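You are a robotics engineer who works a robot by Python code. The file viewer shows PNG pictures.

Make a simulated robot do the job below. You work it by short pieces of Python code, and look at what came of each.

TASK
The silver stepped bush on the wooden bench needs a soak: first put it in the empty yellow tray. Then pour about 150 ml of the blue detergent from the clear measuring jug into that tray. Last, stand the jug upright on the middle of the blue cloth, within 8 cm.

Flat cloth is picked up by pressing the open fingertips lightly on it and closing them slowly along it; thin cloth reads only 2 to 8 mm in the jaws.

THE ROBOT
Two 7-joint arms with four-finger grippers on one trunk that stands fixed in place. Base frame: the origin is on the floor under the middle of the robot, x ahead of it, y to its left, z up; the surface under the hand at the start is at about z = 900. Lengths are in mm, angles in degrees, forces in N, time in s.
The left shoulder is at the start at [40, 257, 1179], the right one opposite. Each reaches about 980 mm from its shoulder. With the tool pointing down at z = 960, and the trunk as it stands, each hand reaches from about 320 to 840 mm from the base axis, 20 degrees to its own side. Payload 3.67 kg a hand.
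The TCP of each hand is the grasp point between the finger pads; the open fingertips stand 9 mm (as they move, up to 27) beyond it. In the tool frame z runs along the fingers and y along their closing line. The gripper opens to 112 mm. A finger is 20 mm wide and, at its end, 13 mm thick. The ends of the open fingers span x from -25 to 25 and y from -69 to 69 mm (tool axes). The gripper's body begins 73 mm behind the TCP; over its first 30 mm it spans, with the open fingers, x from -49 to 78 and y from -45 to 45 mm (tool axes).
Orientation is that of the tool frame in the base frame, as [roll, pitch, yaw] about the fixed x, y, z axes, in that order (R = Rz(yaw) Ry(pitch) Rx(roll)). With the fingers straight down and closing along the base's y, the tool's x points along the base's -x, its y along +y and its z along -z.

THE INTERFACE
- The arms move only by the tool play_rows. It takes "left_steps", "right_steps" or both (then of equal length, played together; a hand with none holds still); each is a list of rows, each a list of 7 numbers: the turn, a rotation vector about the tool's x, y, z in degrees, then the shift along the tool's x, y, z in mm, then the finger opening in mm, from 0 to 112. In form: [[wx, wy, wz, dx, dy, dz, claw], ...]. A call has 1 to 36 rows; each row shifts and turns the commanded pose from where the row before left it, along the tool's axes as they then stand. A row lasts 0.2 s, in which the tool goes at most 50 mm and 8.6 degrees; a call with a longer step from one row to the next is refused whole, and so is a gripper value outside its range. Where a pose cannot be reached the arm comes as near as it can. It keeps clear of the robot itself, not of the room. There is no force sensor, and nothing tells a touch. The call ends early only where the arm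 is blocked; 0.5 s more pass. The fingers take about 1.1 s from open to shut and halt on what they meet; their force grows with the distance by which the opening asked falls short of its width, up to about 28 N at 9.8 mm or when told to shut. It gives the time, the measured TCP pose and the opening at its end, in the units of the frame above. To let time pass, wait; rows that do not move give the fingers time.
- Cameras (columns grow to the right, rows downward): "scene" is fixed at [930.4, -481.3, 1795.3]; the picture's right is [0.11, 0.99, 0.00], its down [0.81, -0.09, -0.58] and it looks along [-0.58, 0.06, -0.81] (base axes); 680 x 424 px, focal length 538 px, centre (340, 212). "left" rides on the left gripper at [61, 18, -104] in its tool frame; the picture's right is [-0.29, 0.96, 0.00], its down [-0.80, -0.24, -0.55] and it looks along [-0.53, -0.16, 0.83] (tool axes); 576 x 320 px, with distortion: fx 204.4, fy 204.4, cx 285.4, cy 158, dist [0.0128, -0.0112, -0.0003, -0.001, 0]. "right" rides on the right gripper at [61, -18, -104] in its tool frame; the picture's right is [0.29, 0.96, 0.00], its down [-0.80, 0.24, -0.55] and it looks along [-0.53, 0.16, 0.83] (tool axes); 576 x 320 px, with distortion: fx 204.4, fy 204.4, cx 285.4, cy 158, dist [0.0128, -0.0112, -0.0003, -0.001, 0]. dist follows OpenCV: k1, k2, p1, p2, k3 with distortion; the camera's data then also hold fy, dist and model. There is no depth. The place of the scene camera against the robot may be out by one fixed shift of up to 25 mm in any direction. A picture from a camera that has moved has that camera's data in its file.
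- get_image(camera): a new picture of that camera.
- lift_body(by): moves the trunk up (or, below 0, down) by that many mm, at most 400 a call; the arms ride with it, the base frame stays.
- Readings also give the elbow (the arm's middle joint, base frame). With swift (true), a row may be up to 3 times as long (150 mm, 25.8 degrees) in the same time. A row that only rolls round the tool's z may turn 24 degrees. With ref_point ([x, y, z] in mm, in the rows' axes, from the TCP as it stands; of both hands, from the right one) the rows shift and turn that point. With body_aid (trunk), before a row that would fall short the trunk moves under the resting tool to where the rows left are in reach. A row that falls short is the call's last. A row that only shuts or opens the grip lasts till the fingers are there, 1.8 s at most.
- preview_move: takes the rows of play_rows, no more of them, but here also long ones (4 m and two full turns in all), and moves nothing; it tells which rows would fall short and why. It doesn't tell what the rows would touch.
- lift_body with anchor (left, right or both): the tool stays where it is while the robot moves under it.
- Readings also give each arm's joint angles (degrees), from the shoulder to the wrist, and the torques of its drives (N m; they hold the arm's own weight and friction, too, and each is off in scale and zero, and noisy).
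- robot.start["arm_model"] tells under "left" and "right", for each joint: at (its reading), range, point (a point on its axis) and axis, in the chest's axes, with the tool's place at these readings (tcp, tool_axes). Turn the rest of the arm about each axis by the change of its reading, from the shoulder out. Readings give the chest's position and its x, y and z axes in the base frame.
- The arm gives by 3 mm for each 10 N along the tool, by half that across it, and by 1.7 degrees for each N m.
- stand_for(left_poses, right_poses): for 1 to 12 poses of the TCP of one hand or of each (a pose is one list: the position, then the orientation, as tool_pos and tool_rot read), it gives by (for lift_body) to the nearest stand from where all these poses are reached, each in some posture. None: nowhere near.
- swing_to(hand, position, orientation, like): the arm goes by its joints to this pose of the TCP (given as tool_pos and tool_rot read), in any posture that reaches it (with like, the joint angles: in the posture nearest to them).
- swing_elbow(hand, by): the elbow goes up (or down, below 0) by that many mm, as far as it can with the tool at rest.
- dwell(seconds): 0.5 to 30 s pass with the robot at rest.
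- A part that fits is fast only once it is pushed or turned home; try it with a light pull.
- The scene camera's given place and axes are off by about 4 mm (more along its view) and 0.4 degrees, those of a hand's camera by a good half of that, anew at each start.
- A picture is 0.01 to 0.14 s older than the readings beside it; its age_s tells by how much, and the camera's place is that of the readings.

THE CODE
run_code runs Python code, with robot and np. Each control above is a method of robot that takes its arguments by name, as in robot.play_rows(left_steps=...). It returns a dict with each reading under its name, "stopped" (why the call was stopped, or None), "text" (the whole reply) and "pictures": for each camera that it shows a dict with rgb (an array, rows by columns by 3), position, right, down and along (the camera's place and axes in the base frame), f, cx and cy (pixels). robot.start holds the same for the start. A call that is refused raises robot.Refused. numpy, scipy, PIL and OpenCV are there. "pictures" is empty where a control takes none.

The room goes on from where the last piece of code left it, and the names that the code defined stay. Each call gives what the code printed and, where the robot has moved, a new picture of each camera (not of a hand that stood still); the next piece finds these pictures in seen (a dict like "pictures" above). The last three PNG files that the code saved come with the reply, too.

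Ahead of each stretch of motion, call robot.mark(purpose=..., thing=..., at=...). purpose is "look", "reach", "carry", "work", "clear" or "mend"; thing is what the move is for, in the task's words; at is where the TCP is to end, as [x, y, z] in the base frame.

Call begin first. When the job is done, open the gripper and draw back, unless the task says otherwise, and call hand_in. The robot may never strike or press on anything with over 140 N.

Request:
begin()

```text
The code runs in /workdir/runs/start0.
t: 0.0
left_tool_pos: [508.3, -25.9, 1165.0]
left_tool_rot: [179.9, -0.1, -179.9]
left_gripper_width: 112.1
left_joint angles: [101.3, 17.5, -74.5, 89.6, -78.9, 108.6, -104.7]
left_joint torques: [26.25, -0.71, 11.08, -2.39, -0.18, -0.04, -0.06]
left_elbow: [373.7, 334.1, 1254.8]
right_tool_pos: [399.0, -587.0, 1269.1]
right_tool_rot: [179.9, -0.1, -179.9]
right_gripper_width: 112.2
right_joint angles: [16.0, 110.7, 10.3, 90.8, 112.4, -115.1, 4.8]
right_joint torques: [9.9, 17.26, 8.86, -3.03, 0.17, 0.13, -0.08]
right_elbow: [35.3, -585.0, 1313.7]
trunk travel left (down, up): [-300.0, 214.0]
chest position: [5.0, -2.1, 1178.1]
chest axes: [[1.0, 0.0002, -0.0039], [-0.0002, 1.0, 0.0023], [0.0039, -0.0023, 1.0]]
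at 0 s; pictures: scene, right, left
```

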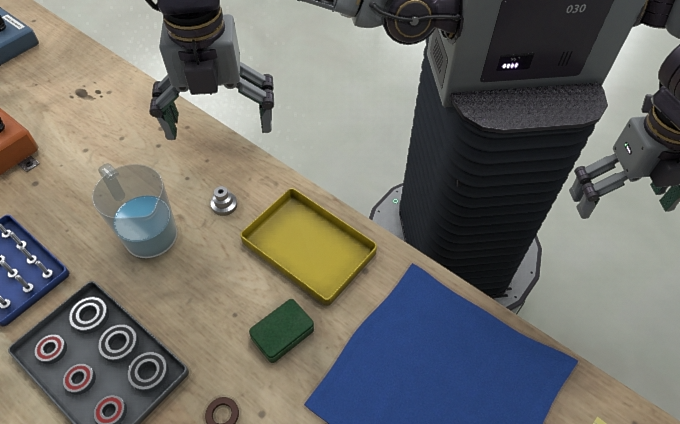

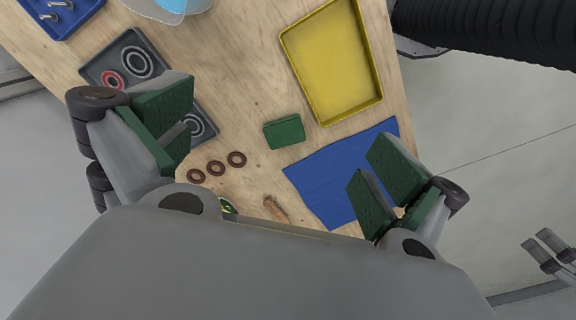

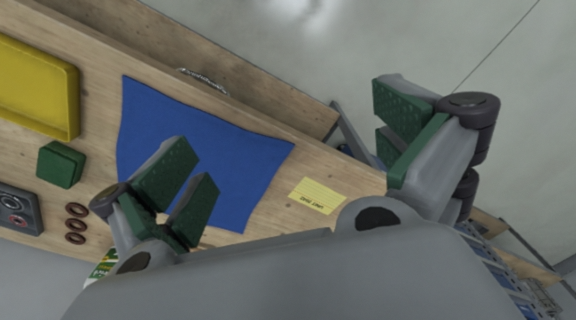

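```python
import numpy as np, cv2, json
from PIL import Image
S=robot.start
print(S.keys())
for k,v in S.items():
    if k not in('pictures','text'): print(k, v)
for c,p in S['pictures'].items():
    print(c,{k:(v if k!='rgb' else v.shape) for k,v in p.items()})
def up(p,box,s,name):
    im=Image.fromarray(p['rgb']).crop(box)
    im=im.resize((im.width*s,im.height*s),Image.BICUBIC); im.save(name)
P=S['pictures']
up(P['scene'],(60,130,280,290),5,'a.png')
up(P['scene'],(0,0,680,424),2,'b.png')
up(P['right'],(0,0,576,320),2,'c.png')
```

```text
dict_keys(['stopped', 'text', 't', 'left_tool_pos', 'left_tool_rot', 'left_gripper_width', 'left_joint angles', 'left_joint torques', 'left_elbow', 'right_tool_pos', 'right_tool_rot', 'right_gripper_width', 'right_joint angles', 'right_joint torques', 'right_elbow', 'trunk travel left (down, up)', 'chest position', 'chest axes', 'pictures', 'arm_model'])
stopped None
t 0.0
left_tool_pos [508.3, -25.9, 1165.0]
left_tool_rot [179.9, -0.1, -179.9]
left_gripper_width 112.1
left_joint angles [101.3, 17.5, -74.5, 89.6, -78.9, 108.6, -104.7]
left_joint torques [26.25, -0.71, 11.08, -2.39, -0.18, -0.04, -0.06]
left_elbow [373.7, 334.1, 1254.8]
right_tool_pos [399.0, -587.0, 1269.1]
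right_tool_rot [179.9, -0.1, -179.9]
right_gripper_width 112.2
right_joint angles [16.0, 110.7, 10.3, 90.8, 112.4, -115.1, 4.8]
right_joint torques [9.9, 17.26, 8.86, -3.03, 0.17, 0.13, -0.08]
right_elbow [35.3, -585.0, 1313.7]
trunk travel left (down, up) [-300.0, 214.0]
chest position [5.0, -2.1, 1178.1]
chest axes [[1.0, 0.0002, -0.0039], [-0.0002, 1.0, 0.0023], [0.0039, -0.0023, 1.0]]
arm_model {'left': {'at': [101.3, 17.53, -74.52, 89.57, -78.93, 108.56, -104.67], 'range': [[-66.0, 170.0], [-23.0, 147.0], [-147.0, 147.0], [2.0, 144.0], [-164.0, 164.0], [-115.0, 115.0], [-172.0, 172.0]], 'point': [[35.5, 183.7, 0.6], [35.5, 259.2, 0.5], [134.0, 291.0, 20.5], [371.3, 335.5, 77.6], [431.9, 228.4, 124.9], [496.6, -20.4, 212.7], [497.0, -20.6, 157.7]], 'axis': [[0.0, -1.0, 0.0023], [-0.1997, 0.0022, 0.9799], [-0.9344, -0.3016, -0.1897], [0.2712, -0.2567, -0.9277], [-0.2381, 0.9159, -0.323], [0.9673, 0.2535, 0.0057], [-0.0068, 0.0034, 1.0]], 'slides': [False, False, False, False, False, False, False], 'tcp': [498.1, -21.2, -8.8], 'tool_axes': [[-1.0, -0.0003, -0.0068], [-0.0003, 1.0, -0.0034], [0.0068, -0.0034, -1.0]]}, 'right': {'at': [16.01, 110.74, 10.26, 90.83, 112.44, -115.09, 4.76], 'range': [[-66.0, 170.0], [-23.0, 147.0], [-147.0, 147.0], [2.0, 144.0], [-164.0, 164.0], [-115.0, 115.0], [-172.0, 172.0]], 'point': [[35.5, -178.4, 1.5], [35.5, -253.9, 1.6], [25.0, -352.4, 37.7], [29.7, -580.2, 135.9], [141.9, -600.5, 202.2], [386.3, -579.5, 318.9], [386.7, -579.7, 263.9]], 'axis': [[0.0, -1.0, 0.0023], [-0.9601, -0.0006, -0.2795], [-0.099, -0.9344, 0.3421], [-0.4282, 0.3503, 0.833], [0.8996, 0.0775, 0.4299], [0.0839, -0.9965, 0.004], [0.0068, -0.0035, -1.0]], 'slides': [False, False, False, False, False, False, False], 'tcp': [387.8, -580.2, 97.4], 'tool_axes': [[-1.0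, -0.0009, -0.0068], [-0.0009, 1.0, -0.0035], [0.0068, -0.0035, -1.0]]}}
scene {'position': array([ 930.4, -481.3, 1795.3]), 'right': array([0.1071, 0.9942, 0.    ]), 'down': array([ 0.8083, -0.0871, -0.5823]), 'along': array([-0.5789,  0.0624, -0.813 ]), 'f': 538.3, 'cx': 340.0, 'cy': 212.0, 'age_s': 0.052, 'rgb': (424, 680, 3)}
right {'position': array([ 337.6, -604.6, 1371.5]), 'right': array([-0.2889,  0.9574,  0.002 ]), 'down': array([0.7975, 0.2395, 0.5536]), 'along': array([ 0.5296,  0.1616, -0.8327]), 'f': 204.4, 'cx': 285.4, 'cy': 158.0, 'fy': 204.4, 'dist': array([ 0.0128, -0.0112, -0.0003, -0.001 ,  0.    ]), 'model': 'radial', 'age_s': 0.048, 'rgb': (320, 576, 3)}
left {'position': array([ 446.3,   -8.2, 1268.9]), 'right': array([0.2874, 0.9578, 0.0013]), 'down': array([ 0.7973, -0.24  ,  0.5538]), 'along': array([ 0.5308, -0.158 , -0.8327]), 'f': 204.4, 'cx': 285.4, 'cy': 158.0, 'fy': 204.4, 'dist': array([ 0.0128, -0.0112, -0.0003, -0.001 ,  0.    ]), 'model': 'radial', 'age_s': 0.044, 'rgb': (320, 576, 3)}
at 0 s; pictures: a.png, b.png, c.png
```

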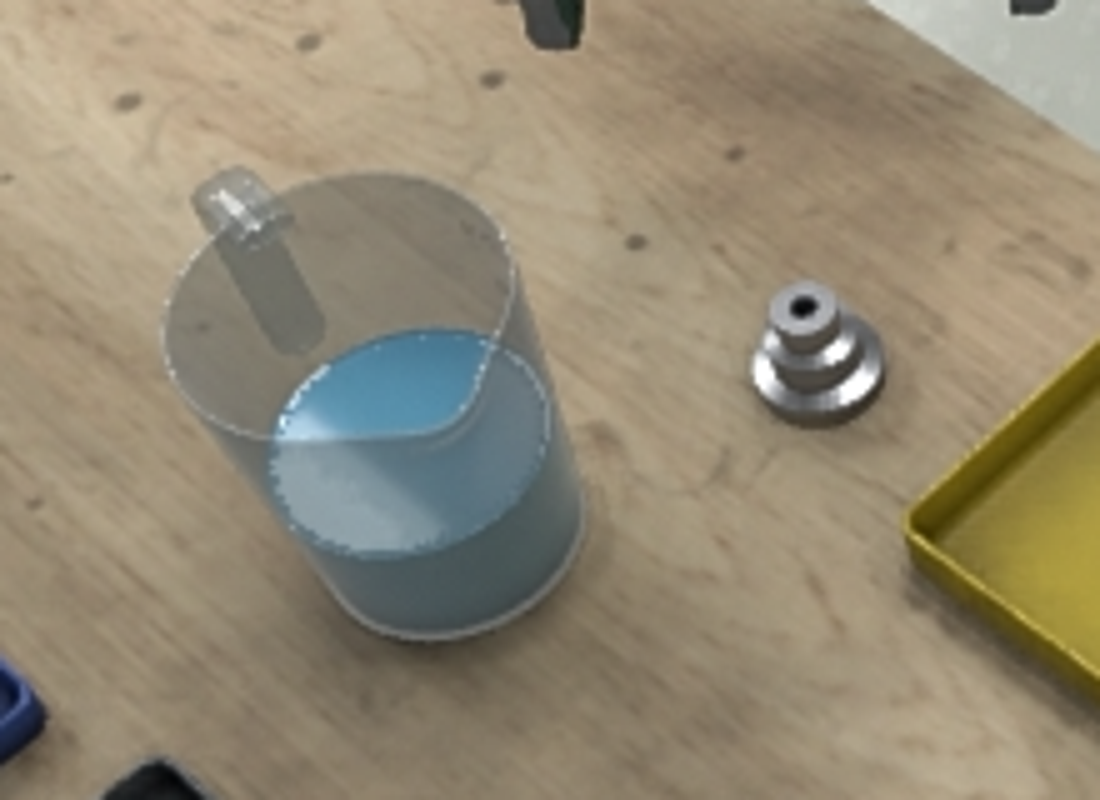

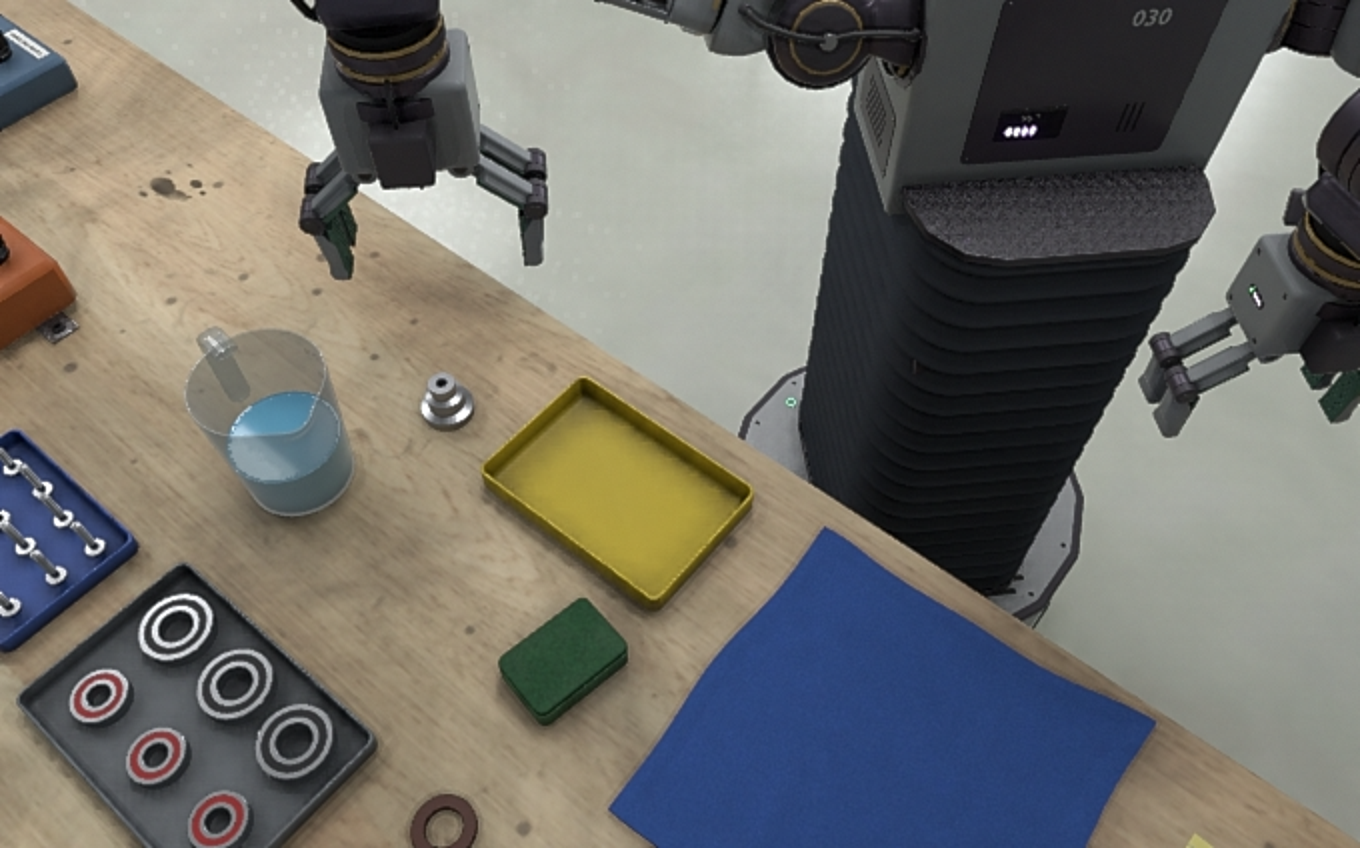

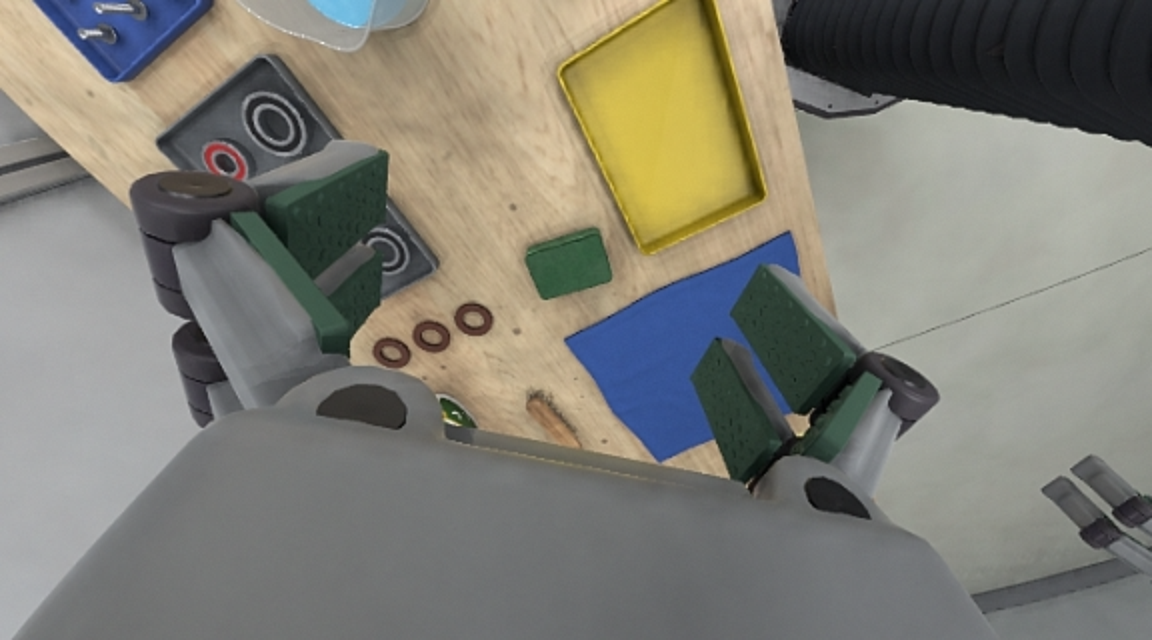

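```python
from scipy.spatial.transform import Rotation as Rot
from scipy.optimize import least_squares
np.set_printoptions(precision=1,suppress=True,linewidth=160)
def ray(p,uv):
    uv=np.array(uv,float)
    if 'dist' in p:
        K=np.array([[p['f'],0,p['cx']],[0,p['fy'],p['cy']],[0,0,1.]])
        xy=cv2.undistortPoints(uv.reshape(1,1,2),K,np.array(p['dist'],float)).ravel()
    else: xy=np.array([(uv[0]-p['cx'])/p['f'],(uv[1]-p['cy'])/p['f']])
    d=xy[0]*np.array(p['right'])+xy[1]*np.array(p['down'])+np.array(p['along'])
    return np.array(p['position'],float),d/np.linalg.norm(d)
def onz(p,uv,z):
    o,d=ray(p,uv); return o+d*(z-o[2])/d[2]
def proj(p,X):
    X=np.atleast_2d(np.array(X,float))-np.array(p['position'])
    M=np.array([p['right'],p['down'],p['along']])
    c=X@np.linalg.inv(M)
    x=c[:,0]/c[:,2];y=c[:,1]/c[:,2]
    if 'dist' in p:
        k1,k2,p1,p2,k3=p['dist'];r2=x*x+y*y;g=1+k1*r2+k2*r2**2+k3*r2**3
        x,y=x*g+2*p1*x*y+p2*(r2+2*x*x), y*g+p1*(r2+2*y*y)+2*p2*x*y
    return np.stack([p['f']*x+p['cx'],p.get('fy',p['f'])*y+p['cy']],1)
def tri(obs):
    A=np.zeros((3,3));b=np.zeros(3);R=[]
    for p,uv in obs:
        o,d=ray(p,uv);M=np.eye(3)-np.outer(d,d);A+=M;b+=M@o;R.append((M,o))
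    X=np.linalg.solve(A,b);return X,np.array([np.linalg.norm(M@(X-o)) for M,o in R])
def zoom(p,box,s,name,pts=None,grid=10):
    from PIL import ImageDraw
    im=Image.fromarray(p['rgb']).crop(box)
    im=im.resize((im.width*s,im.height*s),Image.BICUBIC)
    d=ImageDraw.Draw(im)
    if grid:
        for x in range((box[0]//grid+1)*grid,box[2],grid):
            X=(x-box[0]+.5)*s; d.line([X,0,X,6],fill=(255,0,0))
            if x%(2*grid)==0:d.text((X-8,8),str(x),fill=(255,0,0))
        for y in range((box[1]//grid+1)*grid,box[3],grid):
            Y=(y-box[1]+.5)*s; d.line([0,Y,6,Y],fill=(255,0,0))
            if y%(2*grid)==0:d.text((8,Y-5),str(y),fill=(255,0,0))
    if pts is not None:
        for u,v in pts:
            X=(u-box[0]+.5)*s;Y=(v-box[1]+.5)*s
            d.ellipse([X-1.5,Y-1.5,X+1.5,Y+1.5],fill=(255,0,0))
    im.save(name)
zoom(P['right'],(230,0,430,240),5,'a.png')
zoom(P['left'],(0,20,340,250),4,'b.png')
zoom(P['scene'],(200,170,600,424),3,'c.png')
```

```text
at 0 s; pictures: a.png, b.png, c.png
```

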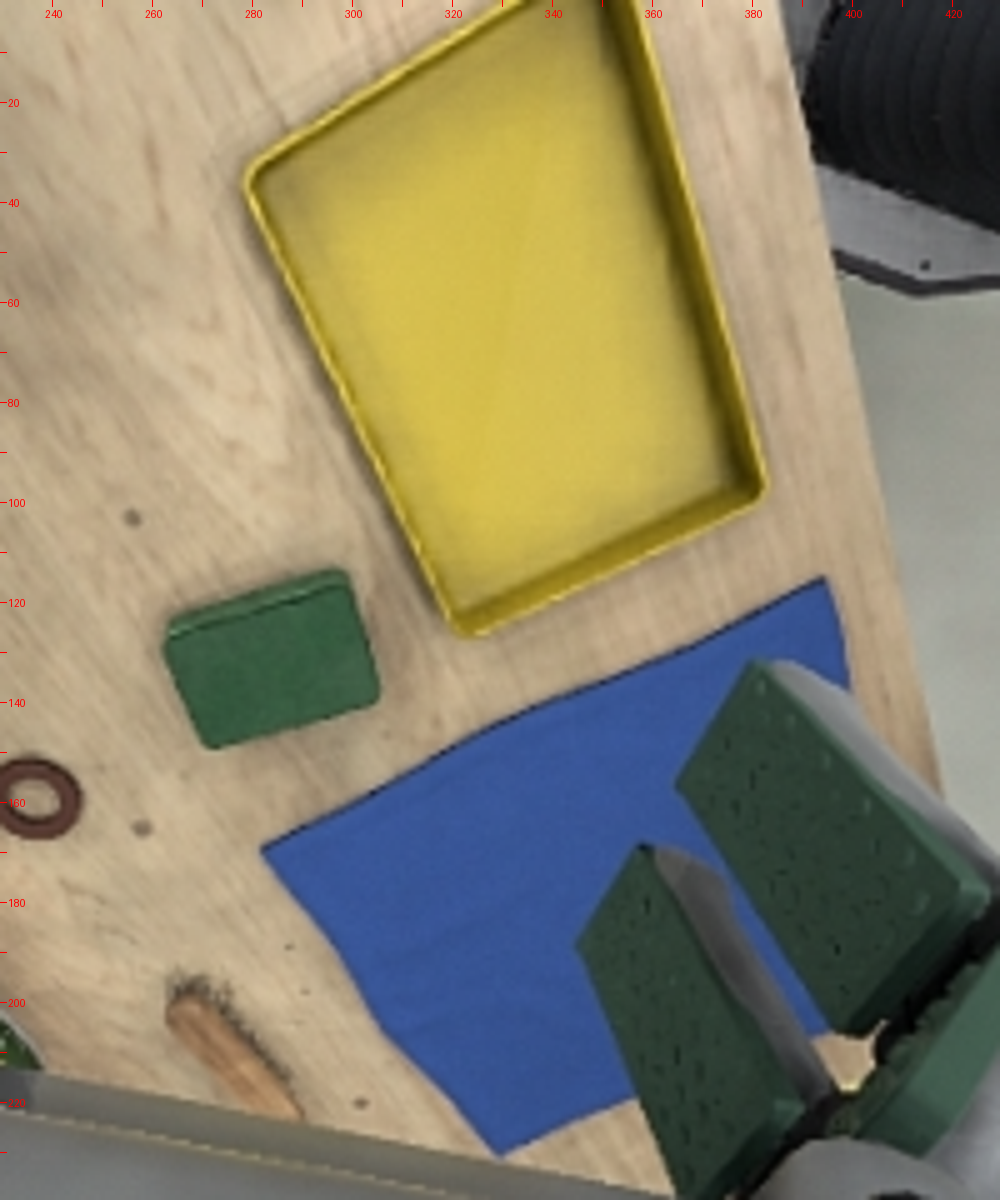

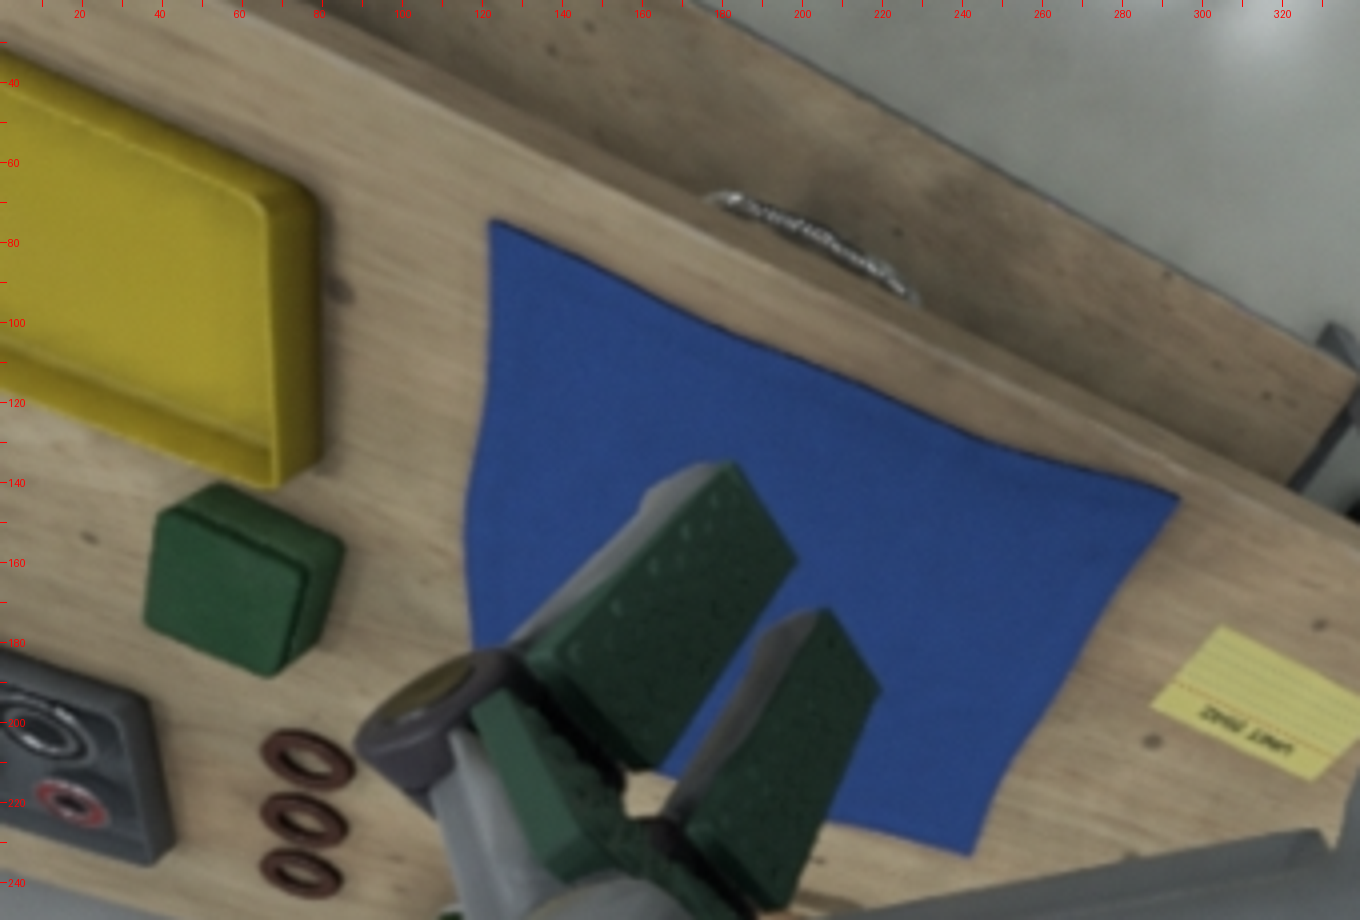

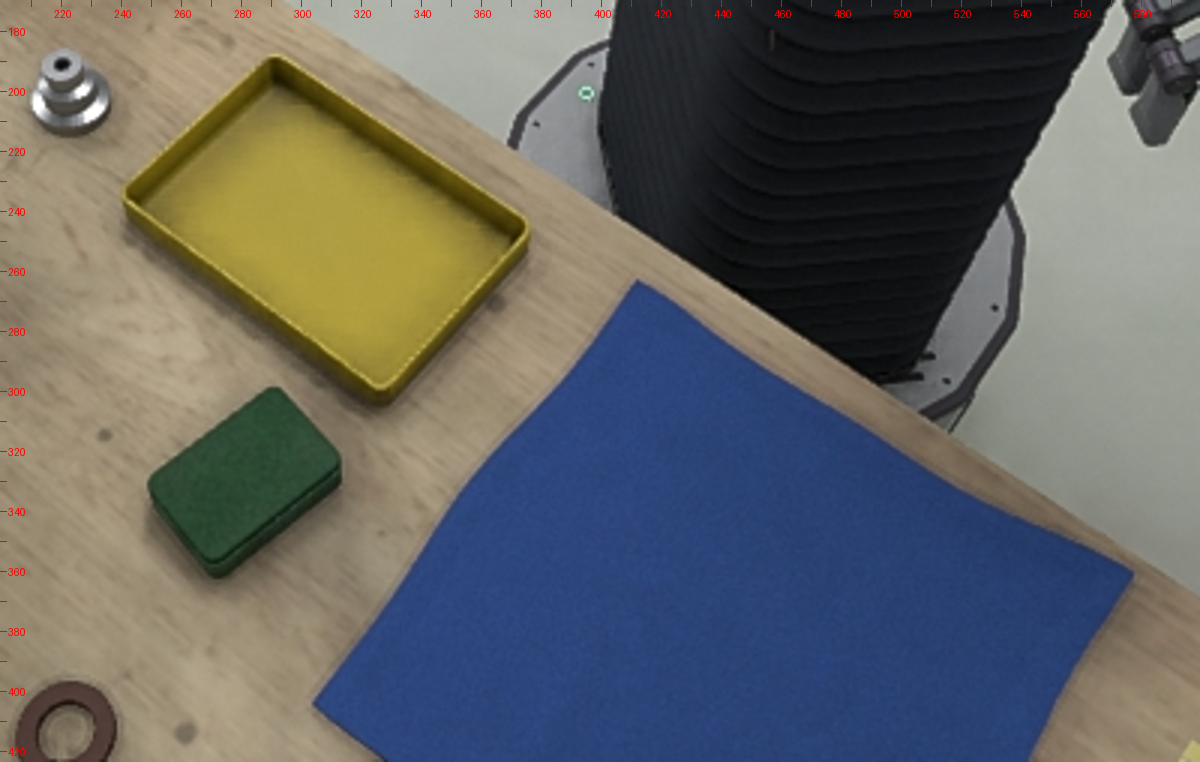

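```python
obs={
'A':dict(right=(394.7,114.7),left=(122.25,74),scene=(412.2,262.5)),
'B':dict(right=(281.5,169.5),scene=(303.8,404.2)),
'C':dict(left=(294.75,143.5),scene=(577.8,360.8)),
'D':dict(right=(329.5,230.9),left=(242.5,233.5)),
's1':dict(right=(255.9,102.9),scene=(234.2,314.5),left=(21.75,154)),
's2':dict(right=(257.9,165.3),scene=(261.2,413.8)),
'ring':dict(right=(236.5,158.9),scene=(221.8,412.8),left=(76.5,209.5)),
't1':dict(right=(322.5,126.0),scene=(326.2,300.3),left=(68.2,141.2)),
't2':dict(right=(382.2,97.5),scene=(375.0,245.5),left=(65.8,70.8)),
't3':dict(right=(279,35.1),scene=(241.2,233.5)),
}
for k,o in obs.items():
    print(k,*tri([(P[c],uv) for c,uv in o.items()]), '| hands', tri([(P[c],o[c]) for c in('left','right')]) if 'left' in o and 'right' in o else '')
def adj(p,x):
    q=dict(p);R=Rot.from_rotvec(np.radians(x[3:6])).as_matrix()
    q['position']=np.array(p['position'])+x[:3]
    for k in('right','down','along'):q[k]=R@np.array(p[k])
    return q
names=list(obs)
def res(x):
    cams={'scene':adj(P['scene'],x[:6]),'right':adj(P['right'],x[6:12]),'left':adj(P['left'],x[12:18])}
    r=[]
    X=x[18:].reshape(-1,3)
    for k,Xk in zip(names,X):
        for c,uv in obs[k].items(): r+=list((proj(cams[c],Xk)[0]-uv)/0.5)
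    r+=list(x[:3]/13)+list(x[3:6]/.4)+list(x[6:9]/2.5)+list(x[9:12]/.3)+list(x[12:15]/2.5)+list(x[15:18]/.3)
    z0=X[4,2]
    r+=[(X[5,2]-z0)/.5]+[(X[i,2]-z0-2)/1.5 for i in range(4)]+[(X[8,2]-X[7,2]),(X[9,2]-X[7,2])]
    return np.array(r)
x0=np.r_[np.zeros(18),np.concatenate([tri([(P[c],uv) for c,uv in obs[k].items()])[0] for k in names])]
sol=least_squares(res,x0);x=sol.x
print(np.round(x[:18].reshape(3,6),2),sol.cost)
for k,X in zip(names,x[18:].reshape(-1,3)):print(k,X)
xs=x[:6].copy()
SC=adj(P['scene'],xs)
zoom(P['scene'],(85,150,195,270),9,'a.png')
zoom(P['scene'],(195,175,255,225),16,'b.png')
zoom(P['right'],(100,0,240,50),8,'c.png')
```

```text
A [ 436.4 -292.5  905. ] [6.2 3.  7.1] | hands (array([ 439.4, -294.6,  899. ]), array([1.2, 1.2]))
B [ 672.3 -513.1  908.7] [1. 1.] | hands 
C [649.  -47.4 907.9] [1.3 1.3] | hands 
D [ 893.2 -269.3  901.7] [0.2 0.2] | hands (array([ 893.2, -269.3,  901.7]), array([0.2, 0.2]))
s1 [ 505.7 -623.5  901.8] [2.4 6.3 5.4] | hands (array([ 509.6, -624.2,  896.4]), array([0.5, 0.5]))
s2 [ 679.1 -581.   906.3] [0.1 0.1] | hands 
ring [ 674.8 -641.5  904.3] [1.2 5.1 4.8] | hands (array([ 679.3, -642.1,  900.1]), array([0., 0.]))
t1 [ 506.5 -459.4  928. ] [1.9 4.3 3.7] | hands (array([ 509.3, -459.7,  924.4]), array([0.2, 0.2]))
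t2 [ 405.4 -358.5  927.6] [4.2 6.9 4.5] | hands (array([ 408.4, -359.2,  922.4]), array([0.3, 0.3]))
t3 [ 359.3 -607.3  951.5] [1.4 1.4] | hands 
[[ -3.1  -1.3 -15.3   0.2  -0.4   0.3]
 [ -0.5  -0.2   0.9   0.    0.1  -0. ]
 [  0.7   0.3  -0.4  -0.1   0.1  -0. ]] 10.07894773452375
A [ 438.4 -293.8  899.6]
B [ 677.4 -512.2  899.1]
C [652.7 -49.8 898.8]
D [ 893.6 -269.6  899.7]
s1 [ 509.  -624.6  896.9]
s2 [ 684.7 -580.5  896.8]
ring [ 678.  -642.   900.2]
t1 [ 509.6 -460.8  923.3]
t2 [ 407.9 -359.6  922.7]
t3 [ 358.6 -608.9  924.2]
at 0 s; pictures: a.png, b.png, c.png
```

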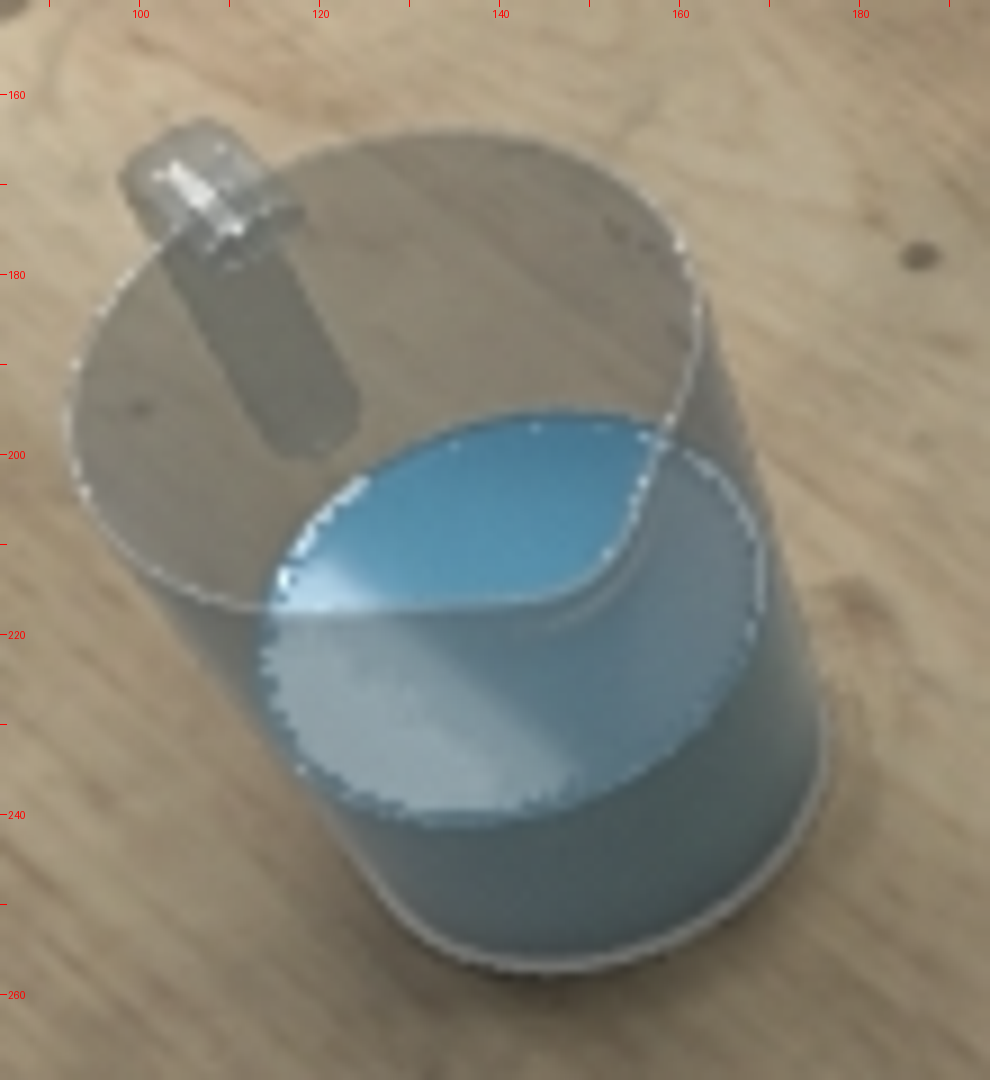

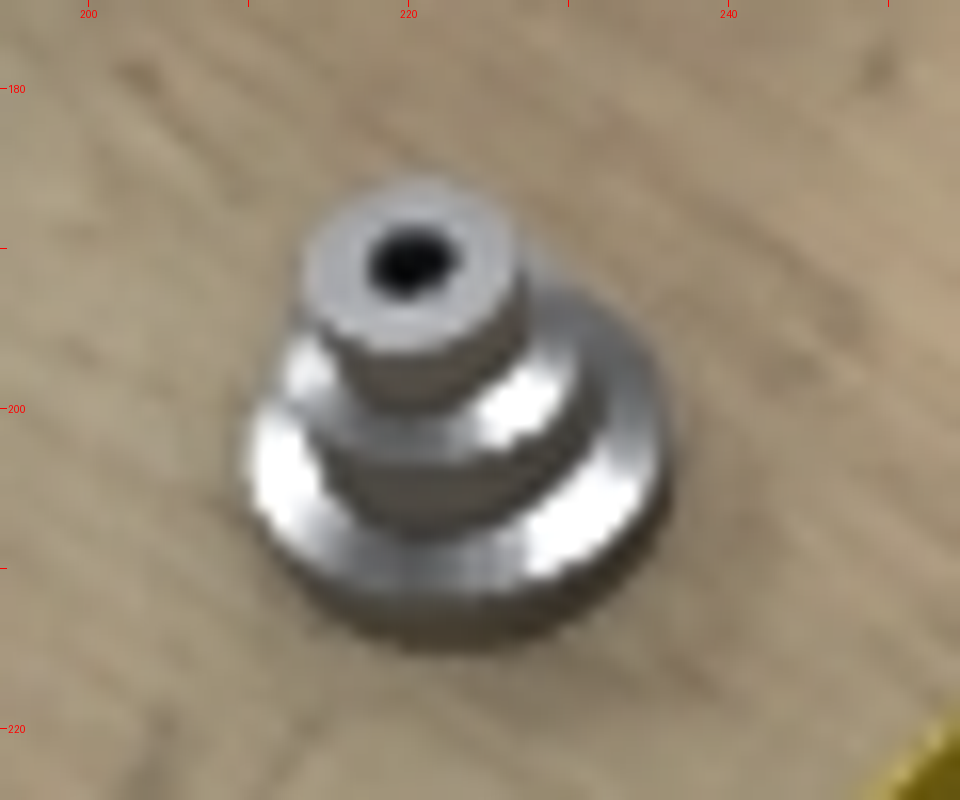

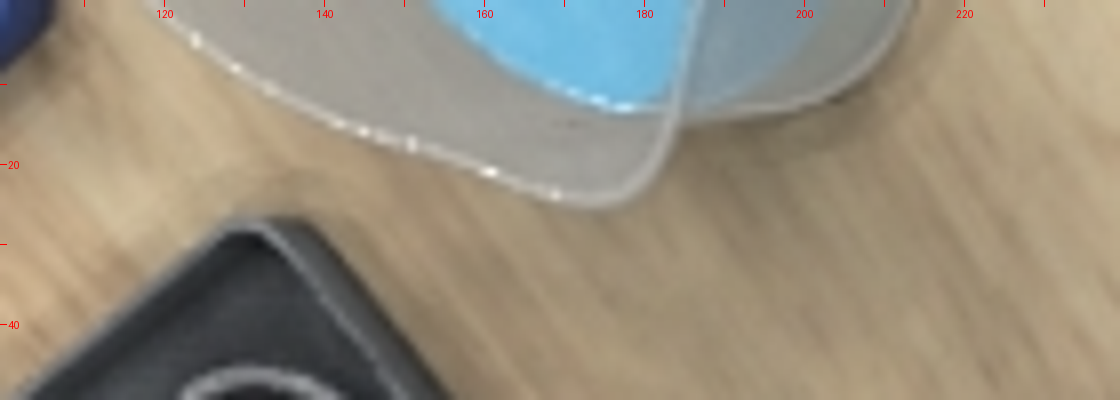

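```python
ZT=897.5
def Z(pts,box,s): return np.array([(box[0]+x/s-.5,box[1]+y/s-.5) for x,y in pts])
b=(85,150);s=9
base=Z([(370,875),(420,932),(480,962),(550,973),(620,966),(690,940),(760,893),(810,825),(830,750)],b,s)
rim=Z([(66,420),(75,365),(100,310),(140,260),(300,160),(370,135),(450,128),(530,138),(600,165),(650,200),(682,245),(700,300),(85,492),(120,545),(160,580),(220,605)],b,s)
liq=Z([(258,650),(275,575),(310,525),(365,478),(440,433),(540,409),(620,414),(690,448),(740,495),(765,560),(755,630),(715,705),(640,770),(560,810),(460,828),(380,815),(305,770),(270,715)],b,s)
def circ(c,r,z,n=200):
    t=np.linspace(0,2*np.pi,n,endpoint=False);return np.c_[c[0]+r*np.cos(t),c[1]+r*np.sin(t),np.full(n,z)]
def rres(p,pts,c,r,z): return np.array([np.linalg.norm(onz(p,q,z)[:2]-c)-r for q in pts])
RC=adj(P['right'],x[6:12])
rb=Z([(915,10),(890,55),(850,90),(800,110),(740,120)],(100,0),8)
rl=Z([(435,5),(470,45),(520,75),(570,97),(625,110),(740,88),(790,50)],(100,0),8)
rr=Z([(160,5),(196,42),(236,70),(272,91),(340,123)],(100,0),8)
def f(v):
    c=v[:2]
    return np.r_[rres(SC,base,c,v[2],ZT+1),rres(SC,rim,c,v[3],v[4]),rres(SC,liq,c,v[5],v[6]),
       .5*rres(RC,rb,c,v[2],ZT+1),.5*rres(RC,rl,c,v[5],v[6]),.5*rres(RC,rr,c,v[3],v[4])]
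so=least_squares(f,[350,-780,45,55,1040,50,960]);print(so.x,np.round(so.fun,1))
J=so.x
print('spout',tri([(SC,Z([(598,575)],b,s)[0]),(RC,Z([(625,197)],(100,0),8)[0])]), onz(SC,Z([(598,575)],b,s)[0],J[4]))
for q in [(165,140),(260,235),(125,185),(205,120),(215,262),(300,210)]: print('h',q,onz(SC,Z([q],b,s)[0],J[4]))
pts=np.r_[proj(SC,circ(J[:2],J[2],ZT+1,60)),proj(SC,circ(J[:2],J[3],J[4],60)),proj(SC,circ(J[:2],J[5],J[6],60))]
zoom(SC,(85,150,195,270),9,'a.png',pts)
# bush
b2=(195,175)
bb=Z([(270,550),(340,622),(440,653),(540,635),(620,580),(668,490)],b2,16)
top=Z([(303,265),(335,205),(420,175),(495,200),(520,255),(480,325),(400,352),(330,325)],b2,16)
def f2(v): return np.r_[rres(SC,bb,v[:2],v[2],ZT),rres(SC,top,v[:2],v[3],v[4])]
so=least_squares(f2,[300,-650,25,12,935]);print(so.x,so.fun)
for z in(925,930,935,940):print(z,onz(SC,Z([(413,263)],b2,16)[0],z))
print('tray4',onz(SC,(291,188.7),923.3))
```

```text
[ 325.6 -787.5   51.    58.8 1041.6   51.6  958.3] [-0.5 -0.7 -0.4  0.1  0.6  0.6  0.7 -0.2 -1.2  0.2  0.4  0.5  0.3 -0.7  0.6  0.3 -0.1 -0.2  0.3  0.3  0.8 -0.8 -0.5  0.2  0.3 -0.4  0.5  0.2 -0.4  0.6  0.7
  0.5 -1.1 -1.  -0.6 -0.9 -0.3 -0.2  0.7  1.2  0.7  0.  -0.6  0.6  0.7  0.4  0.   0.4 -0.4  0.3  0.1  0.   0.1  0.2  0.4 -1.3 -0.8 -0.7 -0.7 -0.4]
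spout (array([ 380.7, -741.6, 1042.7]), array([0.1, 0.1])) [ 380.  -741.9 1041.6]
h (165, 140) [ 264.3 -837.7 1041.6]
h (260, 235) [ 290.9 -815.6 1041.6]
h (125, 185) [ 275.3 -843.8 1041.6]
h (205, 120) [ 259.8 -830.6 1041.6]
h (215, 262) [ 296.9 -823.4 1041.6]
h (300, 210) [ 285.2 -808.7 1041.6]
[342351.8  24522.6 342993.9 342338.9   1780. ] [10.5 -2.2 -9.1 -8.5 -1.8 11.2  0.   0.   0.   0.  -0.  -0.  -0.  -0. ]
925 [ 251.7 -650.6  925. ]
930 [ 255.7 -649.6  930. ]
935 [ 259.6 -648.6  935. ]
940 [ 263.6 -647.6  940. ]
tray4 [ 258.8 -509.9  923.3]
at 0 s; pictures: a.png
```

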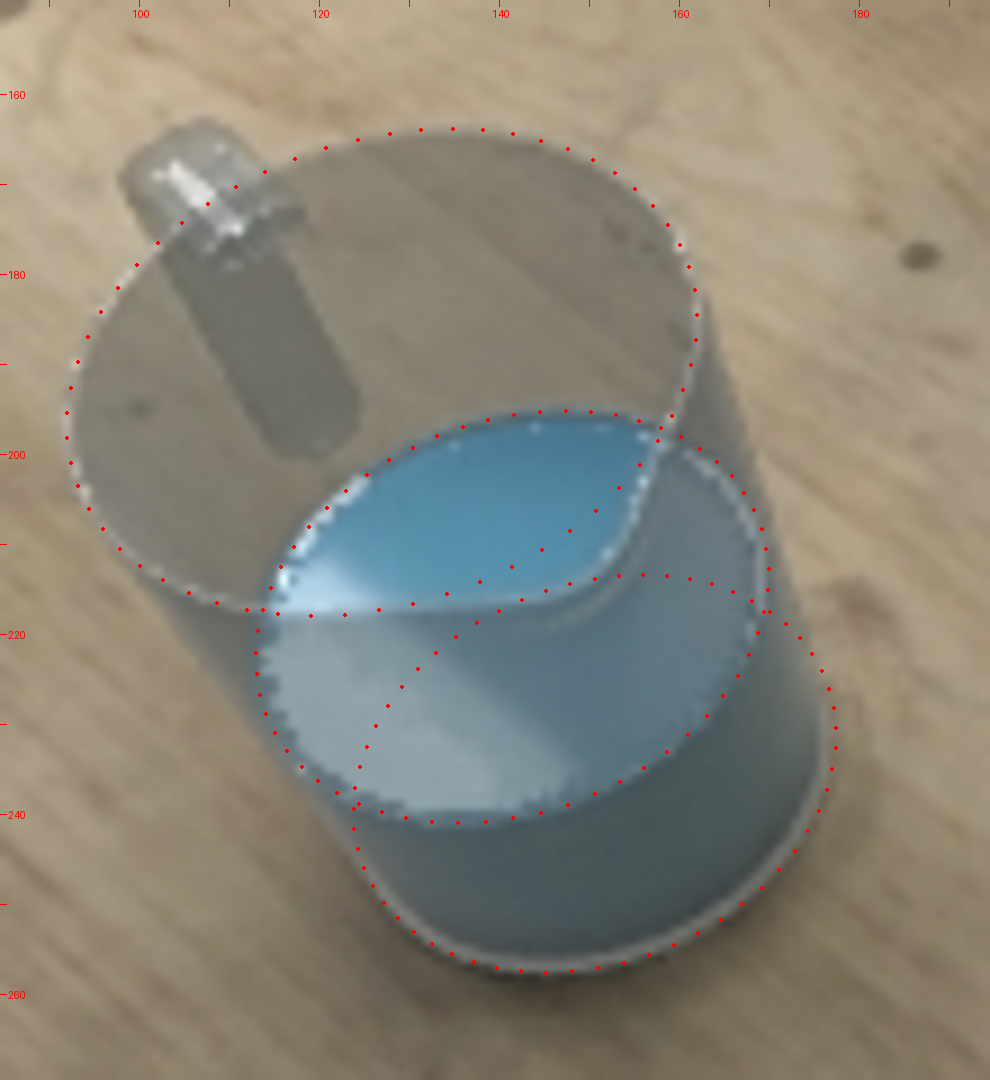

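```python
so=least_squares(f2,[260,-648,25,12,935],bounds=([200,-700,15,5,910],[320,-600,40,20,960]));print('bush',so.x,so.fun)
B=so.x
# top-down mosaic of the bench
xx,yy=np.meshgrid(np.arange(-200,900,1.25),np.arange(-1300,100,1.25),indexing='ij')
G=np.c_[xx.ravel(),yy.ravel(),np.full(xx.size,ZT)]
uv=proj(SC,G).astype(np.float32).reshape(*xx.shape,2)
top_=cv2.remap(SC['rgb'],uv[...,0],uv[...,1],cv2.INTER_CUBIC).copy()
for X in range(-200,900,100):
    r=int((X+200)/1.25);cv2.line(top_,(0,r),(1200,r),(255,255,255),1);cv2.putText(top_,f'x{X}',(2,r-2),0,.4,(255,0,0))
for Y in range(-1300,100,100):
    c=int((Y+1300)/1.25);cv2.line(top_,(c,0),(c,1200),(255,255,255),1);cv2.putText(top_,f'y{Y}',(c+2,12),0,.4,(255,0,0))
Image.fromarray(top_).save('a.png')
zoom(SC,(0,0,200,280),4,'b.png')
zoom(SC,(130,0,300,150),6,'c.png')
AM=S['arm_model']['right'];CH=np.array(S['chest position']);CA=np.array(S['chest axes']).T
def fk(q,all=False,dz=0):
    T=np.eye(4);pts=[]
    for a,p,q0,qq in zip(AM['axis'],AM['point'],AM['at'],q):
        a=np.array(a)/np.linalg.norm(a);p=np.array(p)
        pts.append(T[:3,:3]@p+T[:3,3])
        R=Rot.from_rotvec(a*np.radians(qq-q0)).as_matrix();M=np.eye(4);M[:3,:3]=R;M[:3,3]=p-R@p;T=T@M
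    pos=CA@(T[:3,:3]@np.array(AM['tcp'])+T[:3,3])+CH+[0,0,dz];R=CA@T[:3,:3]@np.array(AM['tool_axes']).T
    if all:return pos,R,np.array([CA@p+CH+[0,0,dz] for p in pts])
    return pos,R
print(fk(AM['at'],True))
```

```text
bush [ 266.1 -647.6   25.7   13.4  943.3] [ 0.7 -0.1  0.5  0.3 -0.5 -0.9 -0.6  0.1  0.3  0.2  0.2  0.4  0.2 -0.8]
(array([ 393.3, -582.4, 1272.7]), array([[-1., -0.,  0.],
       [-0.,  1., -0.],
       [-0., -0., -1.]]), array([[  40.5, -180.5, 1179.1],
       [  40.6, -256. , 1179. ],
       [  30.2, -354.6, 1214.9],
       [  35.3, -582.6, 1312.5],
       [ 147.8, -603. , 1378.4],
       [ 392.7, -582.3, 1494.2],
       [ 392.8, -582.3, 1439.2]]))
at 0 s; pictures: a.png, b.png, c.png
```

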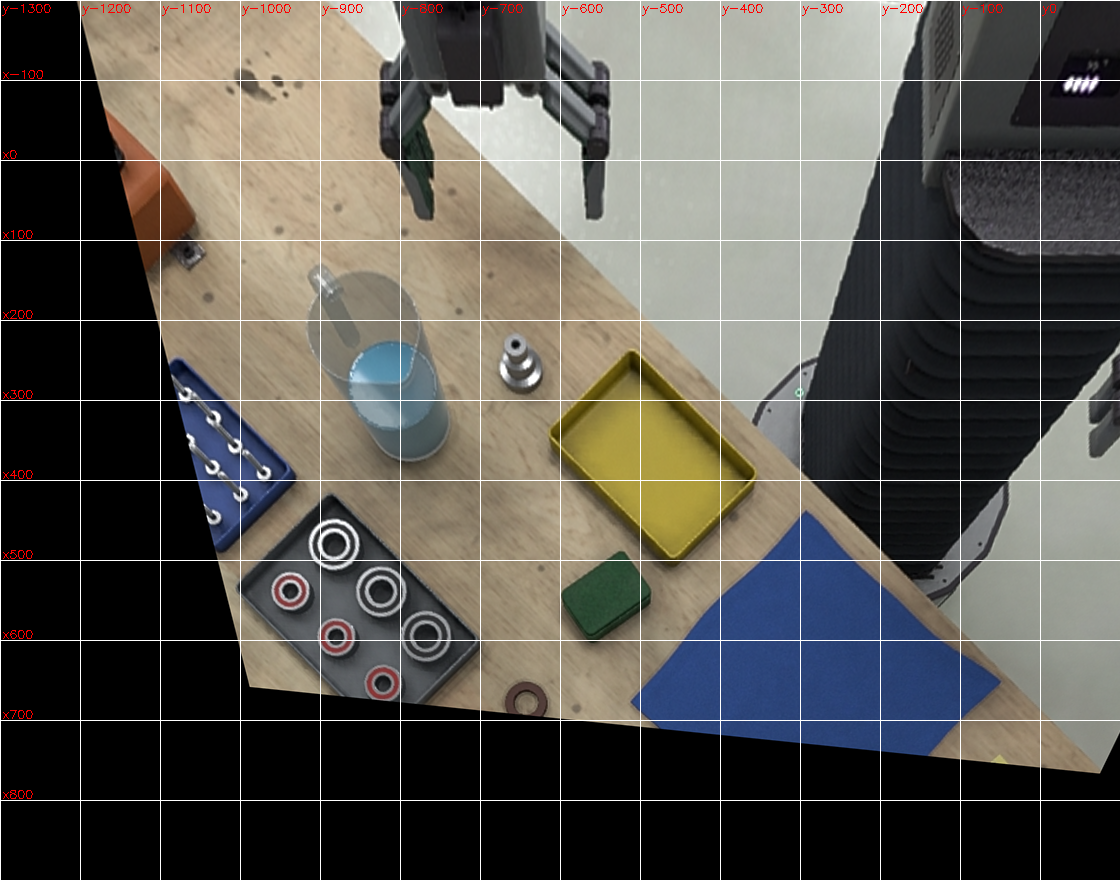

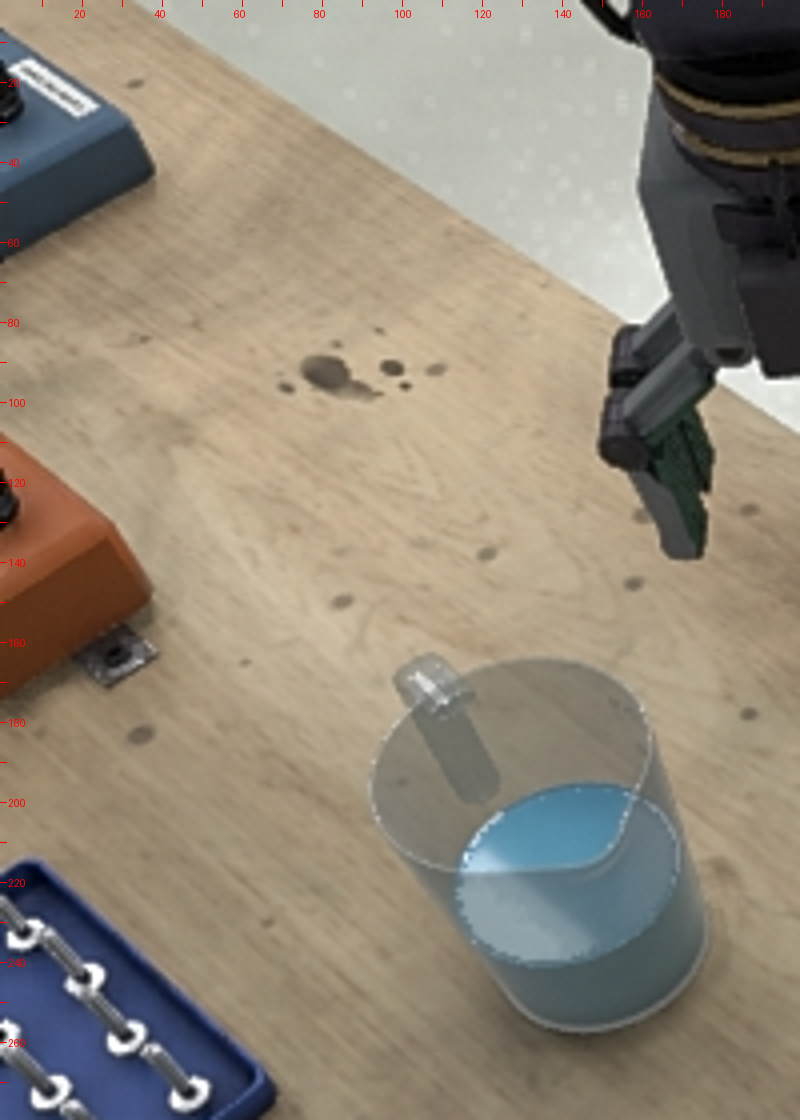

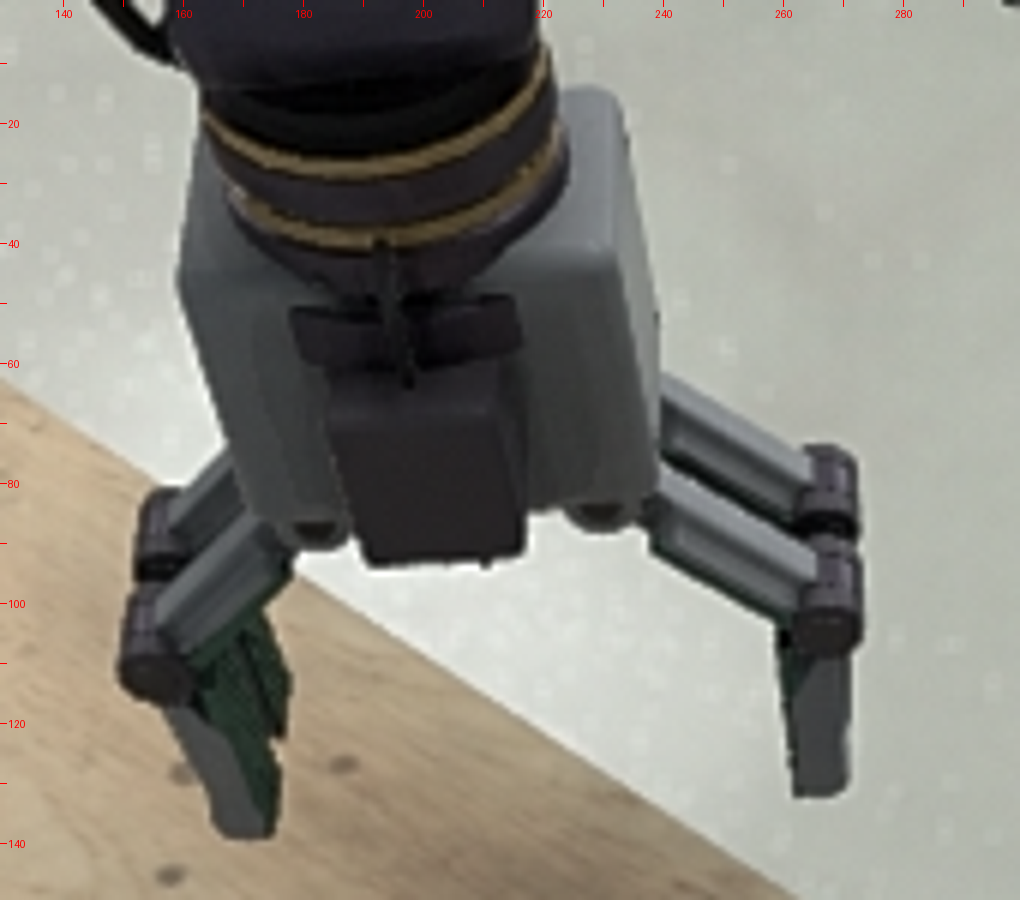

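```python
RNG=np.array(AM['range'])
def Rtool(head,pitch,camup=True):
    # tool z points along heading, pitched down by pitch
    h=np.radians(head);p=np.radians(pitch)
    z=np.array([np.cos(h)*np.cos(p),np.sin(h)*np.cos(p),-np.sin(p)])
    xx=np.array([np.cos(h)*np.sin(p),np.sin(h)*np.sin(p),np.cos(p)])
    if not camup:xx=-xx
    return np.c_[xx,np.cross(z,xx),z]
def Rdown(psi): return Rtool(psi,90,False)
def ik(pos,R,q0,dz=0,w=0.02):
    def r(q):
        p,Rr=fk(q,dz=dz)
        return np.r_[p-pos,Rot.from_matrix(R.T@Rr).as_rotvec()*300,w*(q-q0)]
    s=least_squares(r,np.clip(q0,RNG[:,0]+1.1,RNG[:,1]-1.1),bounds=(RNG[:,0]+1,RNG[:,1]-1))
    return s.x,np.linalg.norm(s.fun[:6])
def hv(h):return np.array([np.cos(np.radians(h)),np.sin(np.radians(h)),0])
up_=np.array([0,0,1.])
Hh=40
grip=np.r_[J[:2],985]-hv(Hh)*92
def pourpose(lip,head,th,pitch,camup,a=-163,bz=-57):
    t=np.radians(th);ex=hv(head)*np.cos(t)-up_*np.sin(t);ez=hv(head)*np.sin(t)+up_*np.cos(t)
    return np.array(lip)+a*ex+bz*ez,Rtool(head,pitch+th,camup)
rng=np.random.default_rng(0)
for camup in(True,False):
  for pitch in(0,15,30):
    sols=[]
    for i in range(14):
        q,e=ik(grip,Rtool(Hh,pitch,camup),rng.uniform(RNG[:,0],RNG[:,1]) if i else np.array(AM['at']))
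        if e<1: sols.append(q)
    print('camup',camup,'pitch',pitch,len(sols))
    for q in sols[:6]:
        print('   ',q,'elbow',fk(q,True)[2][3])
```

```text
camup True pitch 0 0
camup True pitch 15 11
    [ 126.   104.8 -133.5   29.9  163.  -107.4   72.3] elbow [  -0.4 -601.8 1121.6]
    [ 169.    85.   111.9   29.8   48.9  112.  -124.6] elbow [  52.7 -608.7 1177.5]
    [ 144.2   83.6  126.7   29.7   58.2  114.  -126.2] elbow [  64.2 -608.1 1178.7]
    [ -22.6   67.8   60.7   29.8  121.7 -114.    81.4] elbow [  14.  -592.  1074.2]
    [ -65.    77.9   44.    29.7   -4.7  106.8 -111.1] elbow [   3.7 -604.4 1136.2]
    [ 128.5  105.3 -133.2   29.7  -19.6  107.7 -107. ] elbow [  -0.1 -601.2 1118.2]
camup True pitch 30 11
    [  85.7  106.4 -105.9   43.4  163.   -96.2   71.4] elbow [ -29.5 -601.8 1175.3]
    [-41.5  67.   68.   43.4 -59.4 106.2 -95.7] elbow [ -23.1 -591.2 1088.8]
    [-20.3  63.6  71.   43.4 -81.1 114.  -92.7] elbow [   5.9 -584.5 1054.7]
    [ -20.3   63.6   71.    43.4   98.9 -114.    87.3] elbow [   5.7 -584.5 1054.7]
    [-20.3  63.6  71.   43.4 -81.1 114.  -92.7] elbow [   5.9 -584.5 1054.7]
    [ 121.2   67.2  111.9   43.4  -99.  -114.    42.6] elbow [ 139.7 -591.6 1224.7]
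camup False pitch 0 0
camup False pitch 15 11
    [ -22.6   67.8   60.5   29.7  121.9 -114.   -98.7] elbow [  14.3 -592.1 1074.7]
    [ -22.6   67.8   60.6   29.7  121.8 -114.   -98.6] elbow [  14.2 -592.  1074.4]
    [-35.7  71.   53.   29.6 -39.4 110.3  77.8] elbow [   3.6 -596.6 1094.4]
    [ 157.4  112.2 -119.3   29.8  121.8 -114.   -98.6] elbow [  14.2 -592.  1074.3]
    [-22.5  67.8  60.6  29.7 -58.4 114.   81.4] elbow [  14.4 -592.  1074.2]
    [144.1  83.6 126.7  29.7  58.3 114.   53.8] elbow [  64.3 -608.1 1178.7]
camup False pitch 30 10
    [ -20.3   63.7   71.    43.4   98.9 -114.   -92.7] elbow [   5.9 -584.6 1054.9]
    [ -29.3  108.6  -69.4   43.3 -124.6 -104.9 -133.4] elbow [  91.2 -598.8 1246. ]
    [  98.9  107.6 -109.1   43.3  -26.3   97.5   74.7] elbow [ -34.  -600.2 1156.5]
    [-42.   67.1  68.   43.3 -58.9 106.   84.2] elbow [ -23.4 -591.4 1089.9]
    [ -20.3   63.7   71.    43.4   98.9 -114.   -92.7] elbow [   5.9 -584.5 1054.9]
    [-59.  112.8 -67.9  43.3  81.1 114.   42.7] elbow [ 139.6 -591.6 1224.4]
at 0 s; pictures: none, as the robot has not moved
```

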